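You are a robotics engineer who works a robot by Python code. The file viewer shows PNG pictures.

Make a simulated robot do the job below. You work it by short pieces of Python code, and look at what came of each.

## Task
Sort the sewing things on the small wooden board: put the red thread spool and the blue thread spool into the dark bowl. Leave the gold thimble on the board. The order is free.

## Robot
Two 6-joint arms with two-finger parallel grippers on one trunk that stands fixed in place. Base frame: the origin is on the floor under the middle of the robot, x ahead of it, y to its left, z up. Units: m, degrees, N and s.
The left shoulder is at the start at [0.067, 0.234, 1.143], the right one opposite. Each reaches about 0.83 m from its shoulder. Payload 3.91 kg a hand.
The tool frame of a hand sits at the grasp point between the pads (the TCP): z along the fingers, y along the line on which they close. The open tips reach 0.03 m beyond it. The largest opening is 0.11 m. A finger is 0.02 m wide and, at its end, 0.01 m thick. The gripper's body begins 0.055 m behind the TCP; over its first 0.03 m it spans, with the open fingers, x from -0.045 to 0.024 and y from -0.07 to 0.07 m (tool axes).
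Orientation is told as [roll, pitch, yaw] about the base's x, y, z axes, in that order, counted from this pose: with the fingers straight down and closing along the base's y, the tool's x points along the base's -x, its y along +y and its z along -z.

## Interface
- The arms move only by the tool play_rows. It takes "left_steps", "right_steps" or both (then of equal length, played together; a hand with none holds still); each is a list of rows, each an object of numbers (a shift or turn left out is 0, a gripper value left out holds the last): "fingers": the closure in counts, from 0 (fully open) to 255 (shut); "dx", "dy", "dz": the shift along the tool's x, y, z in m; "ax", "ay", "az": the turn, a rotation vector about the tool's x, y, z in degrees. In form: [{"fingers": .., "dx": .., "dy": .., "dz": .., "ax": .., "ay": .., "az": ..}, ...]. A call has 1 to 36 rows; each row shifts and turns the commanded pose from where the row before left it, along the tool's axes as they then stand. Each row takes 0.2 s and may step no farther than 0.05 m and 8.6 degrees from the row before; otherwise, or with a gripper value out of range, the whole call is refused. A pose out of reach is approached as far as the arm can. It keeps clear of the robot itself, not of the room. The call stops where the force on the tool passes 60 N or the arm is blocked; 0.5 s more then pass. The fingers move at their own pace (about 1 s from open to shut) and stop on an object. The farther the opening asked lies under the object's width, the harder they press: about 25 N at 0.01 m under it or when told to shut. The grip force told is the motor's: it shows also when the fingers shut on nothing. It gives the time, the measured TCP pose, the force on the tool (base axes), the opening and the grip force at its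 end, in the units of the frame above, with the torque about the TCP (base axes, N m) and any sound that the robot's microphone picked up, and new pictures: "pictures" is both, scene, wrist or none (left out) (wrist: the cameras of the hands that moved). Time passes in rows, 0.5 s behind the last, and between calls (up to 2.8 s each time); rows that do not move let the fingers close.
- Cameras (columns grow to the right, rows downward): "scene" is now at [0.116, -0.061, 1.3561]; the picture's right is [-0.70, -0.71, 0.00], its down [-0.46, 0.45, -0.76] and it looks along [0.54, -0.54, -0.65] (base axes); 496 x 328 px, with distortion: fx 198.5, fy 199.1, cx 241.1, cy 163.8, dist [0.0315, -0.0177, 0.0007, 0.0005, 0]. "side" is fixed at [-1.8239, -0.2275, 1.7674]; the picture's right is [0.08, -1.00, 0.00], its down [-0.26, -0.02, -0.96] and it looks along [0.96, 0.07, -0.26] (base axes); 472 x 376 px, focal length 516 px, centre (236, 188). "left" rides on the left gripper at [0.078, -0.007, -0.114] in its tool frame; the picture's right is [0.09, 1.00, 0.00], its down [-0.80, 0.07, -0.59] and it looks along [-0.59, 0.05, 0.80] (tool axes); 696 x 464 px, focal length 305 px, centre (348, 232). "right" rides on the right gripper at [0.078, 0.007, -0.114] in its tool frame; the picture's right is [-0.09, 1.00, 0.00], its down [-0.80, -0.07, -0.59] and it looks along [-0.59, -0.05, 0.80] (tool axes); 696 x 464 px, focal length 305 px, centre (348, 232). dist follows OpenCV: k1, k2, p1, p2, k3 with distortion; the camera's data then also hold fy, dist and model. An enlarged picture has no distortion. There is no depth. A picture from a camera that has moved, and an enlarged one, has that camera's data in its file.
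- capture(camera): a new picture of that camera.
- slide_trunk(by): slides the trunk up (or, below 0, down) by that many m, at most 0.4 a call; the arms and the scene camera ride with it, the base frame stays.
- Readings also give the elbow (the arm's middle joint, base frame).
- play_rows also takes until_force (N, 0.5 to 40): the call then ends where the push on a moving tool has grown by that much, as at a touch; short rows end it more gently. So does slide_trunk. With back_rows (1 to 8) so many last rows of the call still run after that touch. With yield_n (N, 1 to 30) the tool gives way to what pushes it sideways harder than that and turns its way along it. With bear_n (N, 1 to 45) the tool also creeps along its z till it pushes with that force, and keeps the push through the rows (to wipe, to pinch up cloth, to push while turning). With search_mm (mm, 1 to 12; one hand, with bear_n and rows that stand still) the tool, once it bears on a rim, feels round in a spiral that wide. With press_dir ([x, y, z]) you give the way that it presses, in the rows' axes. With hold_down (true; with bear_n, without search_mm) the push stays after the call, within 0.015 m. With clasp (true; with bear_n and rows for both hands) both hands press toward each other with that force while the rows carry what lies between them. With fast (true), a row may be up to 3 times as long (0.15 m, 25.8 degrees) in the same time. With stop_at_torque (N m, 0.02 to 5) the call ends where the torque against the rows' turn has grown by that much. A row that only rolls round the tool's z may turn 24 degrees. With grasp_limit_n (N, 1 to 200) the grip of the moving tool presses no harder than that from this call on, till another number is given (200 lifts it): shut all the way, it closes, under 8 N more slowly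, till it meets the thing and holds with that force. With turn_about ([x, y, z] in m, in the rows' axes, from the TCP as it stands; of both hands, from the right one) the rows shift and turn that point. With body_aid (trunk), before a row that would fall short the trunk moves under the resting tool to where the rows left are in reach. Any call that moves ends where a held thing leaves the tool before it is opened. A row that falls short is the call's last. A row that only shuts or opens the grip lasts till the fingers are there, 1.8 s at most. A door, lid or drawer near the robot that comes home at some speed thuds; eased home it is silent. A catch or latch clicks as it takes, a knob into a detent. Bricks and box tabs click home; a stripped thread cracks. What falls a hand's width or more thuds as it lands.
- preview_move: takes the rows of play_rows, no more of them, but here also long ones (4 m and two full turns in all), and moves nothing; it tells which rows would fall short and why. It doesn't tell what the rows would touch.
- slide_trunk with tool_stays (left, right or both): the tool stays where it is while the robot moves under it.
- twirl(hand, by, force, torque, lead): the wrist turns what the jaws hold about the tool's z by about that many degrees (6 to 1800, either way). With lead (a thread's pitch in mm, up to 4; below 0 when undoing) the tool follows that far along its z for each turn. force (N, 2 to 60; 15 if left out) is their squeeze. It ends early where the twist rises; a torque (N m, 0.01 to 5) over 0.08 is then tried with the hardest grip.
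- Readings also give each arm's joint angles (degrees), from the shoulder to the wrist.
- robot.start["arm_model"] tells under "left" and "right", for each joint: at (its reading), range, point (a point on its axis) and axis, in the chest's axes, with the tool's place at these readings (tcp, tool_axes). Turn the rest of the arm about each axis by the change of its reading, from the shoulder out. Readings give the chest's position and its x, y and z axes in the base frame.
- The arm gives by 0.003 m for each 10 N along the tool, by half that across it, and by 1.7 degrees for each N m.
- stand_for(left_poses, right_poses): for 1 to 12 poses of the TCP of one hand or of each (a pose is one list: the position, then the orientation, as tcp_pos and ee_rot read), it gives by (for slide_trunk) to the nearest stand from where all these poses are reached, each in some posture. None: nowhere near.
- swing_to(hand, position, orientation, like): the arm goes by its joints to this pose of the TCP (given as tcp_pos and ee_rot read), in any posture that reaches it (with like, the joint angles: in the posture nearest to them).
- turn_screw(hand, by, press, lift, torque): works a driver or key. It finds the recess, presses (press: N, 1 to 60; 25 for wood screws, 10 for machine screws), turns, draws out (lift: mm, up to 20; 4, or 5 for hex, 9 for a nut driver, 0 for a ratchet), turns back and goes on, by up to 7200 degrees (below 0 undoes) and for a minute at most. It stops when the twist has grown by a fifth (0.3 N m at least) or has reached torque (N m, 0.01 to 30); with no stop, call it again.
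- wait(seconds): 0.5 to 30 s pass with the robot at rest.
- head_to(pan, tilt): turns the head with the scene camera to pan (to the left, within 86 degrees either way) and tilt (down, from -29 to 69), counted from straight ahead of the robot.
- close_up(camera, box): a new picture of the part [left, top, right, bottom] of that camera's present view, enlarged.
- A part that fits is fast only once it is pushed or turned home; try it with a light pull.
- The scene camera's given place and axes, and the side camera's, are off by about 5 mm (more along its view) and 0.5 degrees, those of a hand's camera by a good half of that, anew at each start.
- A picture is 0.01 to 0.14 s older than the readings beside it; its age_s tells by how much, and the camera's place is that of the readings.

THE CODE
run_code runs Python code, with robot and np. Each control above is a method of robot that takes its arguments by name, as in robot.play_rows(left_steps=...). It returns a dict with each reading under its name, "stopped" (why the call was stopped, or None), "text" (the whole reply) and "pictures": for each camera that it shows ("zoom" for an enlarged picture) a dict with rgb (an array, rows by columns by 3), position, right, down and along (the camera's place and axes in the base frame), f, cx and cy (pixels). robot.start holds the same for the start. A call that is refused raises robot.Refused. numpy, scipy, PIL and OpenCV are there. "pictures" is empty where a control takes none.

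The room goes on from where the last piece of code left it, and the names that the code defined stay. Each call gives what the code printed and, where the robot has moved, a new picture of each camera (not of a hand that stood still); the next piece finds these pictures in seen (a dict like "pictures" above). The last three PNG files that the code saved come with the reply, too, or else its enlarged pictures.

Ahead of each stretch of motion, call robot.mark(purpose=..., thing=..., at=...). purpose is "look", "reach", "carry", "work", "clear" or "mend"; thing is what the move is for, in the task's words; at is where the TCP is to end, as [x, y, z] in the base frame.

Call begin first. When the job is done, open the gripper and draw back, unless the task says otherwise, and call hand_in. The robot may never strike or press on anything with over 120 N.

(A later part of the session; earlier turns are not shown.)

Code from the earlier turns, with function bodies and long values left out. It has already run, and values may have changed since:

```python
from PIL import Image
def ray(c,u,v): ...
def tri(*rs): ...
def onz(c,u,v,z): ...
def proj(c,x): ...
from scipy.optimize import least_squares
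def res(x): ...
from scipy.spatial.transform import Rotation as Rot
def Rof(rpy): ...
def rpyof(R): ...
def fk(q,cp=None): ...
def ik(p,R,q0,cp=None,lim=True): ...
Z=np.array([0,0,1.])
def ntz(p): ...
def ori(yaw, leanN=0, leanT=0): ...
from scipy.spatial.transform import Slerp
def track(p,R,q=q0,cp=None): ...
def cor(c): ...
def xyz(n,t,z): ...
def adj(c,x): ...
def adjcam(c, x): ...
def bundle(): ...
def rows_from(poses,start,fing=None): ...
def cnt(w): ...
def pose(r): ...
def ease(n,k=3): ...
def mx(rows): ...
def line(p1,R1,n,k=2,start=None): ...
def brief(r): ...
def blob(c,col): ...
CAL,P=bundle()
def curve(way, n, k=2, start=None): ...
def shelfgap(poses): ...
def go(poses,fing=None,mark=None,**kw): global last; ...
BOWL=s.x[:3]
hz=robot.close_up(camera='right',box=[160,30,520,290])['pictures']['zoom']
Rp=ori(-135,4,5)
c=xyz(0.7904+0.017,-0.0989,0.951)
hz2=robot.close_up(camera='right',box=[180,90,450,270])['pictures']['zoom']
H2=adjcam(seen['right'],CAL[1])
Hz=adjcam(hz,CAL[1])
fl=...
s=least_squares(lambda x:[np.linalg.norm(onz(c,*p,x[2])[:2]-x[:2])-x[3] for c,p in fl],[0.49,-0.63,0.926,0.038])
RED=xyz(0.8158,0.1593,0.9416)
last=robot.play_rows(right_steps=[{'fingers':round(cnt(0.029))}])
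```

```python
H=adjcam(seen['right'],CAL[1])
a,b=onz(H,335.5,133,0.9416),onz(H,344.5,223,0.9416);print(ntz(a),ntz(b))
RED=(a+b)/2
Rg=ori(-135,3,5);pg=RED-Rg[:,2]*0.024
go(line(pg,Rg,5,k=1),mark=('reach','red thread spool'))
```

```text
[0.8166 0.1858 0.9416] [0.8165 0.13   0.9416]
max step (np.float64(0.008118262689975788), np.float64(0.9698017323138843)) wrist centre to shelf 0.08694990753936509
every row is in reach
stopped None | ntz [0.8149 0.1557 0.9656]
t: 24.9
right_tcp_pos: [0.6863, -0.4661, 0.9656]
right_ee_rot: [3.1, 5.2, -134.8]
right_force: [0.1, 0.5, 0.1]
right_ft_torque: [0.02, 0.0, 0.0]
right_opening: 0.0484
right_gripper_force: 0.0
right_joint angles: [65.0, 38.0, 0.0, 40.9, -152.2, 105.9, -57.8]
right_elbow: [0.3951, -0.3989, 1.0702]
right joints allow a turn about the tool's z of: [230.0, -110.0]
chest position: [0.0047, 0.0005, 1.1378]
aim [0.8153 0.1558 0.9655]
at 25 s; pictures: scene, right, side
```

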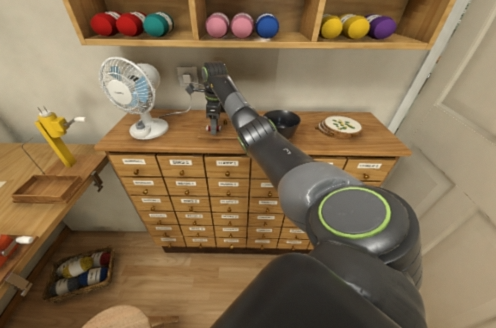

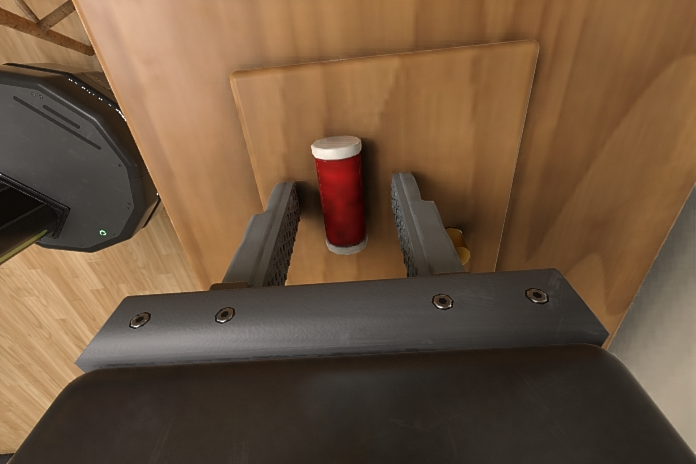

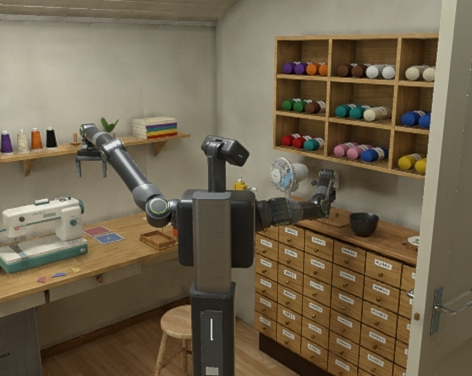

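```python
last=robot.play_rows(right_steps=[{'fingers':255}],grasp_limit_n=12);brief(last)
if 0.018<last['right_opening']<0.025:
    ps=curve([(xyz(0.811,0.148,0.99),ori(-135,5,8)),(xyz(0.80,0.07,1.04),ori(-135,8,14)),(xyz(0.785,-0.03,1.066),ori(-135,9,13)),(xyz(0.772,-0.102,1.048),ori(-135,6,7))],13)
    q=last['right_joint angles']
    for a,b in ps:
        q,e=ik(a,b,q);print(ntz(a+b[:,2]*0.024),np.round(q),round(e,4))
    go(ps,mark=('carry','red thread spool'))
    hz=robot.close_up(camera='right',box=[190,30,550,290])['pictures']['zoom']
    Image.fromarray((255*(hz['rgb']/255.)**0.6).astype('uint8')).save('a.png')
```

```text
stopped None | ntz [0.8149 0.1559 0.966 ]
t: 27.3
right_tcp_pos: [0.6865, -0.466, 0.966]
right_ee_rot: [3.0, 4.8, -134.8]
right_force: [-0.6, 0.2, 1.7]
right_mean force: [0.05, -0.03, 0.55]
right_ft_torque: [0.0, -0.01, 0.01]
right_opening: 0.0213
right_gripper_force: 11.9
right_joint angles: [65.4, 37.9, 0.0, 40.2, -152.5, 105.8, -58.1]
right_elbow: [0.3963, -0.3961, 1.0707]
right joints allow a turn about the tool's z of: [230.0, -110.0]
chest position: [0.0045, 0.0007, 1.1378]
[0.815  0.1562 0.9514] [  65.   38.    0.   41. -152.  106.  -58.] 0.0
[0.8128 0.1507 0.9675] [  63.   40.    0.   48. -148.  108.  -56.] 0.0
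[0.8098 0.1342 0.9856] [  61.   43.    0.   54. -144.  110.  -54.] 0.0
[0.8071 0.1106 1.0008] [  58.   47.    0.   59. -138.  112.  -53.] 0.0
[0.8044 0.085  1.0131] [  55.   52.    0.   64. -132.  112.  -51.] 0.0
[0.8011 0.0604 1.0228] [  53.   55.    0.   67. -127.  112.  -50.] 0.0
[0.7974 0.0344 1.0319] [  51.   59.    0.   70. -123.  113.  -50.] 0.0
[0.7936 0.0078 1.0392] [  48.   64.    0.   72. -119.  113.  -50.] 0.0
[ 0.7896 -0.0187  1.0428] [  45.   68.    0.   74. -114.  111.  -49.] 0.0
[ 0.7849 -0.0454  1.0412] [  41.   72.    0.   75. -111.  111.  -50.] 0.0
[ 0.7798 -0.0722  1.0347] [  37.   75.    0.   75. -108.  111.  -51.] 0.0
[ 0.7763 -0.0901  1.0282] [  34.   77.    0.   76. -106.  110.  -51.] 0.0
[ 0.7745 -0.0991  1.0243] [  32.   78.    0.   76. -105.  109.  -52.] 0.0
max step (np.float64(0.02914208544686586), np.float64(2.552874323496027)) wrist centre to shelf 0.09076956415109842
every row is in reach
stopped None | ntz [ 0.7733 -0.1004  1.0474]
t: 31.1
right_tcp_pos: [0.4758, -0.6178, 1.0474]
right_ee_rot: [5.8, 7.1, -134.3]
right_force: [-0.2, -0.3, -0.5]
right_ft_torque: [-0.02, 0.05, 0.02]
right_opening: 0.0213
right_gripper_force: 11.9
right_joint angles: [32.1, 79.0, 0.0, 75.7, -104.3, 108.6, -51.6]
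right_elbow: [0.1865, -0.5698, 1.1063]
right joints allow a turn about the tool's z of: [220.0, -120.0]
chest position: [0.0045, -0.0008, 1.137]
aim [ 0.772 -0.102  1.048]
at 31 s; pictures: scene, right, side, a.png
```

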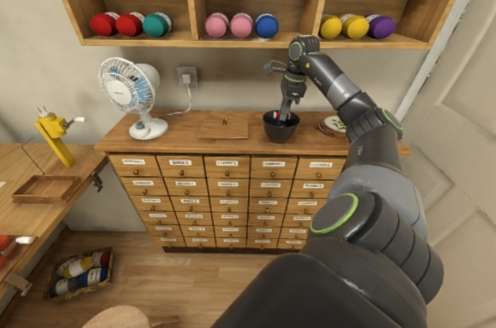

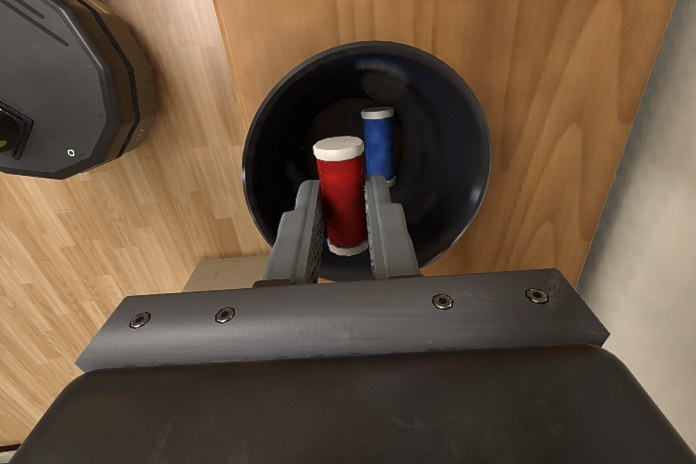

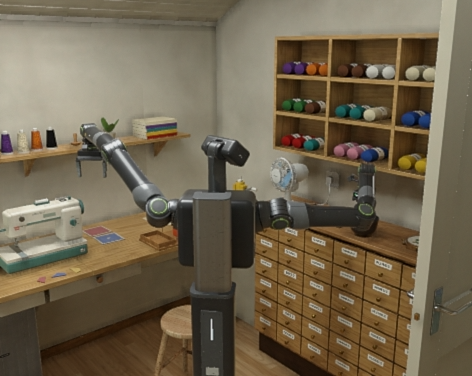

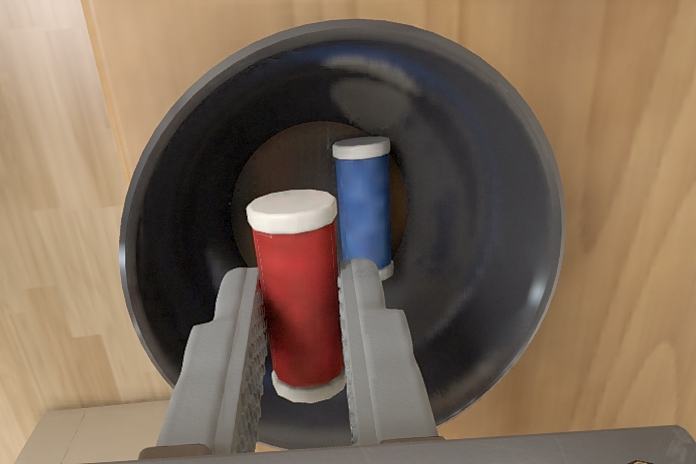

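```python
H=adjcam(hz,CAL[1]);a=ntz(onz(H,361,142,0.938));b=ntz(onz(H,367,274,0.938));print('blue',a,b)
nr=max(0.771,min(0.776,min(a[0],b[0])-0.036));print(nr)
Rp=ori(-135,2,5);c=xyz(nr,-0.099,0.939);pp=c-Rp[:,2]*0.024
p,R=pose(last);sl=Slerp([0,1],Rot.from_matrix([R,Rp]))
ps=[(p+(pp-p)*s,sl(s).as_matrix()) for s in (0.08,0.24,0.44,0.63,0.78,0.88,0.94,0.975,1.0)]
go(ps,mark=('carry','red thread spool'))
```

```text
blue [ 0.8106 -0.069   0.938 ] [ 0.8109 -0.124   0.938 ]
0.7746322495910172
max step (np.float64(0.01690202170208915), np.float64(0.8639332666890592)) wrist centre to shelf 0.12044492837716919
every row is in reach
stopped None | ntz [ 0.7718 -0.1044  0.9641]
t: 33.3
right_tcp_pos: [0.4719, -0.6196, 0.9641]
right_ee_rot: [2.4, 5.0, -134.7]
right_force: [0.3, -0.2, -0.1]
right_ft_torque: [0.03, 0.0, 0.0]
right_opening: 0.0213
right_gripper_force: 11.9
right_joint angles: [25.1, 73.4, 0.0, 74.9, -108.4, 104.5, -53.3]
right_elbow: [0.1823, -0.563, 1.062]
right joints allow a turn about the tool's z of: [220.0, -110.0]
chest position: [0.0045, -0.0008, 1.137]
aim [ 0.7738 -0.1011  0.9629]
at 33 s; pictures: scene, right, side
```

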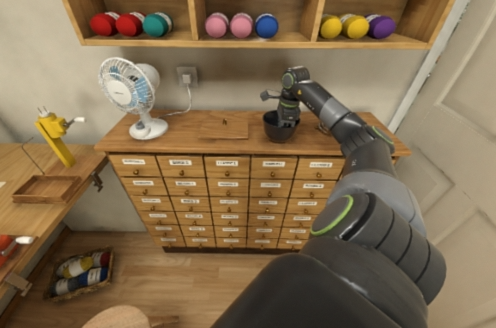

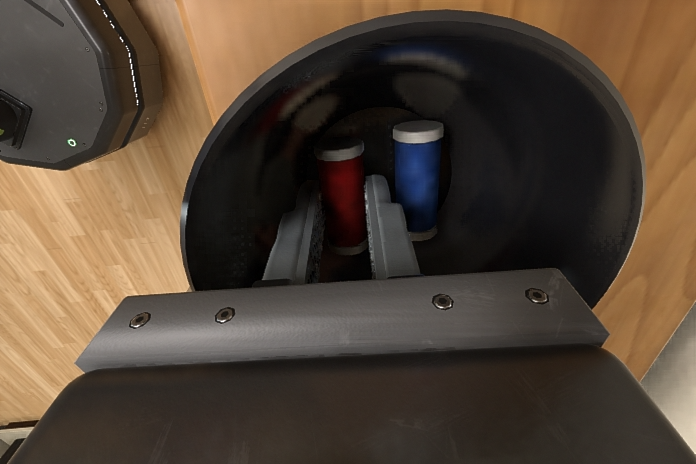

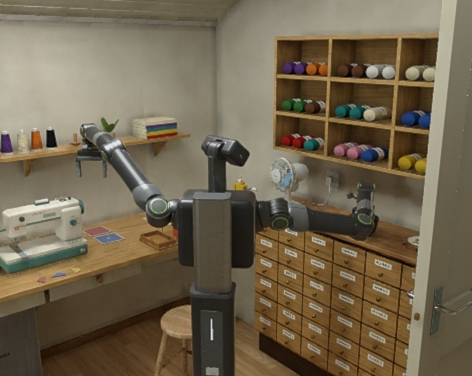

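```python
pe=xyz(0.715,-0.115,1.105)
robot.mark(purpose='clear',thing='red thread spool',at=pe.tolist())
last=robot.play_rows(right_steps=[{'fingers':round(cnt(0.028))}]);brief(last)
if not last['stopped'] and last['right_opening']>0.025:
    ps=curve([(xyz(0.773,-0.104,1.0),ori(-135,4,6)),(xyz(0.765,-0.107,1.06),ori(-135,9,9)),(pe,ori(-135,15,10))],10)
    for a,b in ps: print(ntz(a+b[:,2]*0.03))
    go(ps,[0 if i==6 else None for i in range(10)])
    f1=robot.close_up(camera='right',box=[230,30,530,230])['pictures']['zoom']
    f2=robot.close_up(camera='scene',box=[190,90,310,160])['pictures']['zoom']
    print('thimble expected',proj(adjcam(f2,CAL[2]),P['thbase']),'board corner',proj(adjcam(f2,CAL[2]),P['board']),'bowl',proj(adjcam(f1,CAL[1]),BOWL))
```

```text
stopped None | ntz [ 0.7724 -0.1046  0.9644]
t: 34.3
right_tcp_pos: [0.4722, -0.6201, 0.9644]
right_ee_rot: [2.4, 5.0, -134.7]
right_force: [0.8, -0.8, 1.2]
right_mean force: [0.01, -0.24, 0.18]
right_ft_torque: [-0.02, -0.03, 0.0]
right_opening: 0.0279
right_gripper_force: 0.0
right_joint angles: [25.3, 73.3, 0.0, 74.7, -108.5, 104.6, -53.4]
right_elbow: [0.1846, -0.5622, 1.0643]
right joints allow a turn about the tool's z of: [220.0, -110.0]
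chest position: [0.0046, -0.0008, 1.1371]
[ 0.774  -0.1016  0.9414]
[ 0.7746 -0.1012  0.9551]
[ 0.7752 -0.1008  0.9757]
[ 0.7744 -0.1009  0.9973]
[ 0.772  -0.1017  1.0181]
[ 0.7681 -0.1027  1.0357]
[ 0.7582 -0.1045  1.0512]
[ 0.7423 -0.1069  1.0649]
[ 0.7294 -0.1088  1.0729]
[ 0.7226 -0.1098  1.0765]
max step (np.float64(0.02171006855048228), np.float64(1.9716420340010932)) wrist centre to shelf 0.1226943479497135
right hand would fall short: row 9, 10 (row 9: the arm can't take that pose from this posture; short by 0.015 m and 1.0 degrees; the last pose is in reach with the trunk moved by -0.1 m; with body_aid the robot looks for a place from which the rows are in reach)
thimble expected [144.4046 155.7365] board corner [240.3149 213.386 ] bowl [403.6207 566.125 ]
at 34 s; pictures: scene, right, side, 070_zoom.png, 071_zoom.png
```

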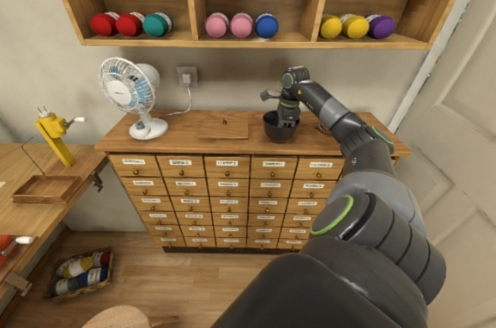

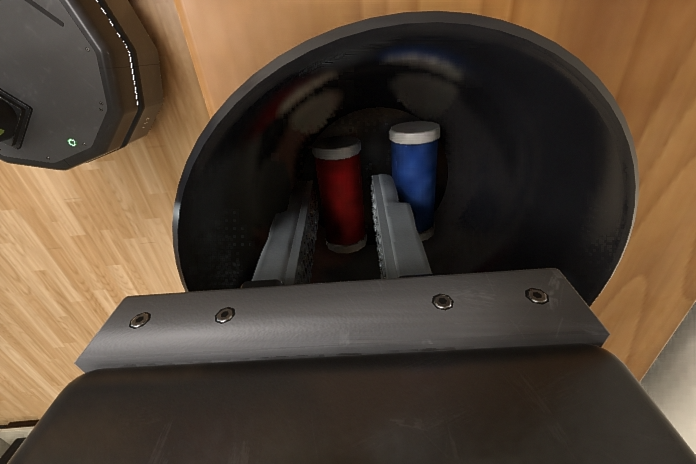

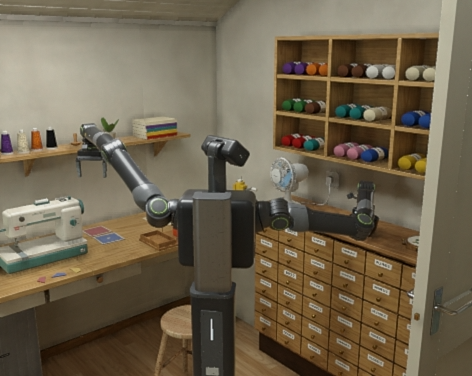

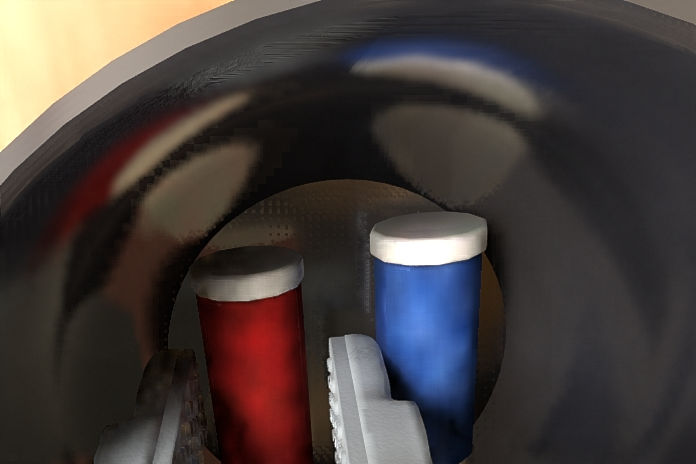

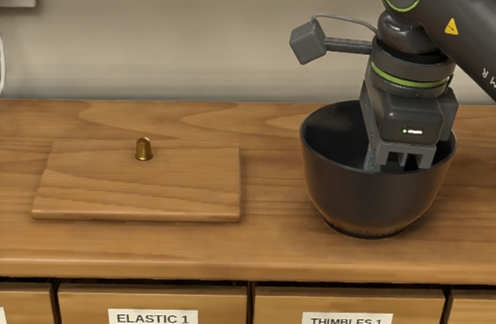

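```python
for pe,o in [(xyz(0.735,-0.075,1.105),(-135,14,14)),(xyz(0.75,-0.08,1.10),(-135,13,13)),(xyz(0.765,-0.08,1.10),(-135,12,13))]:
    ps=curve([(xyz(0.774,-0.104,1.0),ori(-135,4,6)),(xyz(0.770,-0.098,1.06),ori(-135,9,10)),(pe,ori(*o))],9)
    if go(ps,[0 if i==5 else None for i in range(9)],mark=('clear','red thread spool')): break
f1=robot.close_up(camera='right',box=[230,30,530,230])['pictures']['zoom']
f2=robot.close_up(camera='scene',box=[190,90,310,160])['pictures']['zoom']
print('thimble expected',proj(adjcam(f2,CAL[2]),P['thbase']),'board corner',proj(adjcam(f2,CAL[2]),P['board']),'bowl',proj(adjcam(f1,CAL[1]),BOWL))
```

```text
max step (np.float64(0.023450286999366646), np.float64(2.3843997836801103)) wrist centre to shelf 0.12212900395510234
every row is in reach
stopped None | ntz [ 0.7352 -0.0713  1.1042]
t: 36.5
right_tcp_pos: [0.4695, -0.5703, 1.1042]
right_ee_rot: [14.4, 13.5, -131.7]
right_force: [0.3, -0.1, -0.3]
right_ft_torque: [0.01, 0.01, -0.01]
right_opening: 0.11
right_gripper_force: 0.1
right_joint angles: [24.4, 92.3, 0.0, 90.0, -88.4, 93.9, -40.7]
right_elbow: [0.1347, -0.5804, 1.1696]
right joints allow a turn about the tool's z of: [210.0, -130.0]
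chest position: [0.0041, -0.0006, 1.137]
aim [ 0.735 -0.075  1.105]
thimble expected [144.2711 155.8054] board corner [240.0903 213.3475] bowl [366.2367 405.2098]
at 37 s; pictures: scene, right, side, 075_zoom.png, 076_zoom.png
```

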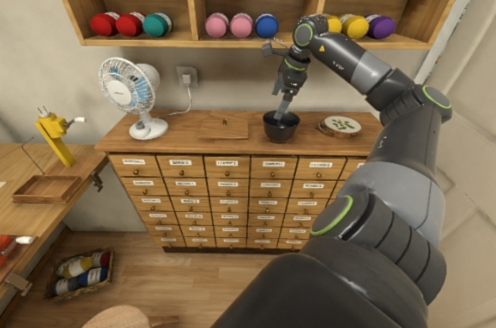

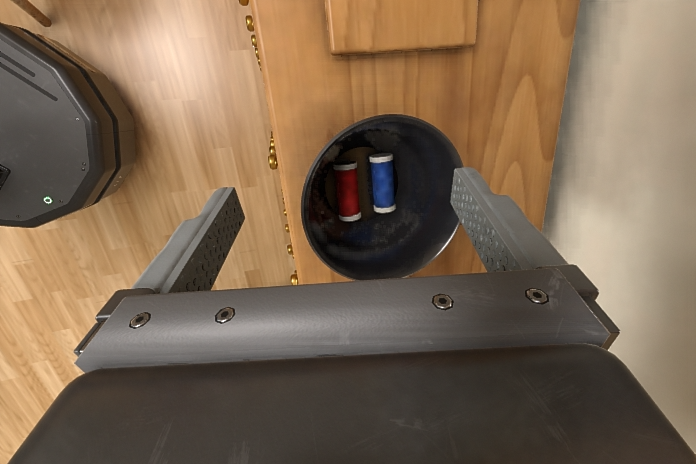

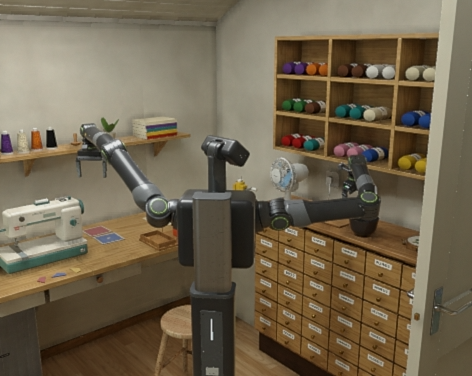

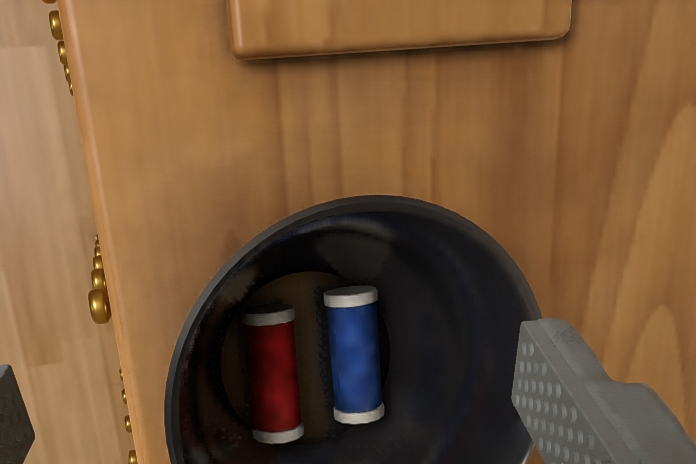

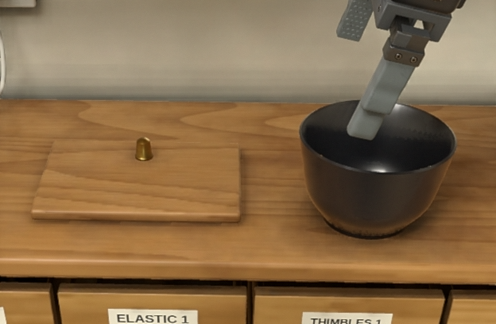

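Request:
hand_in()

```text
Handed in.
```

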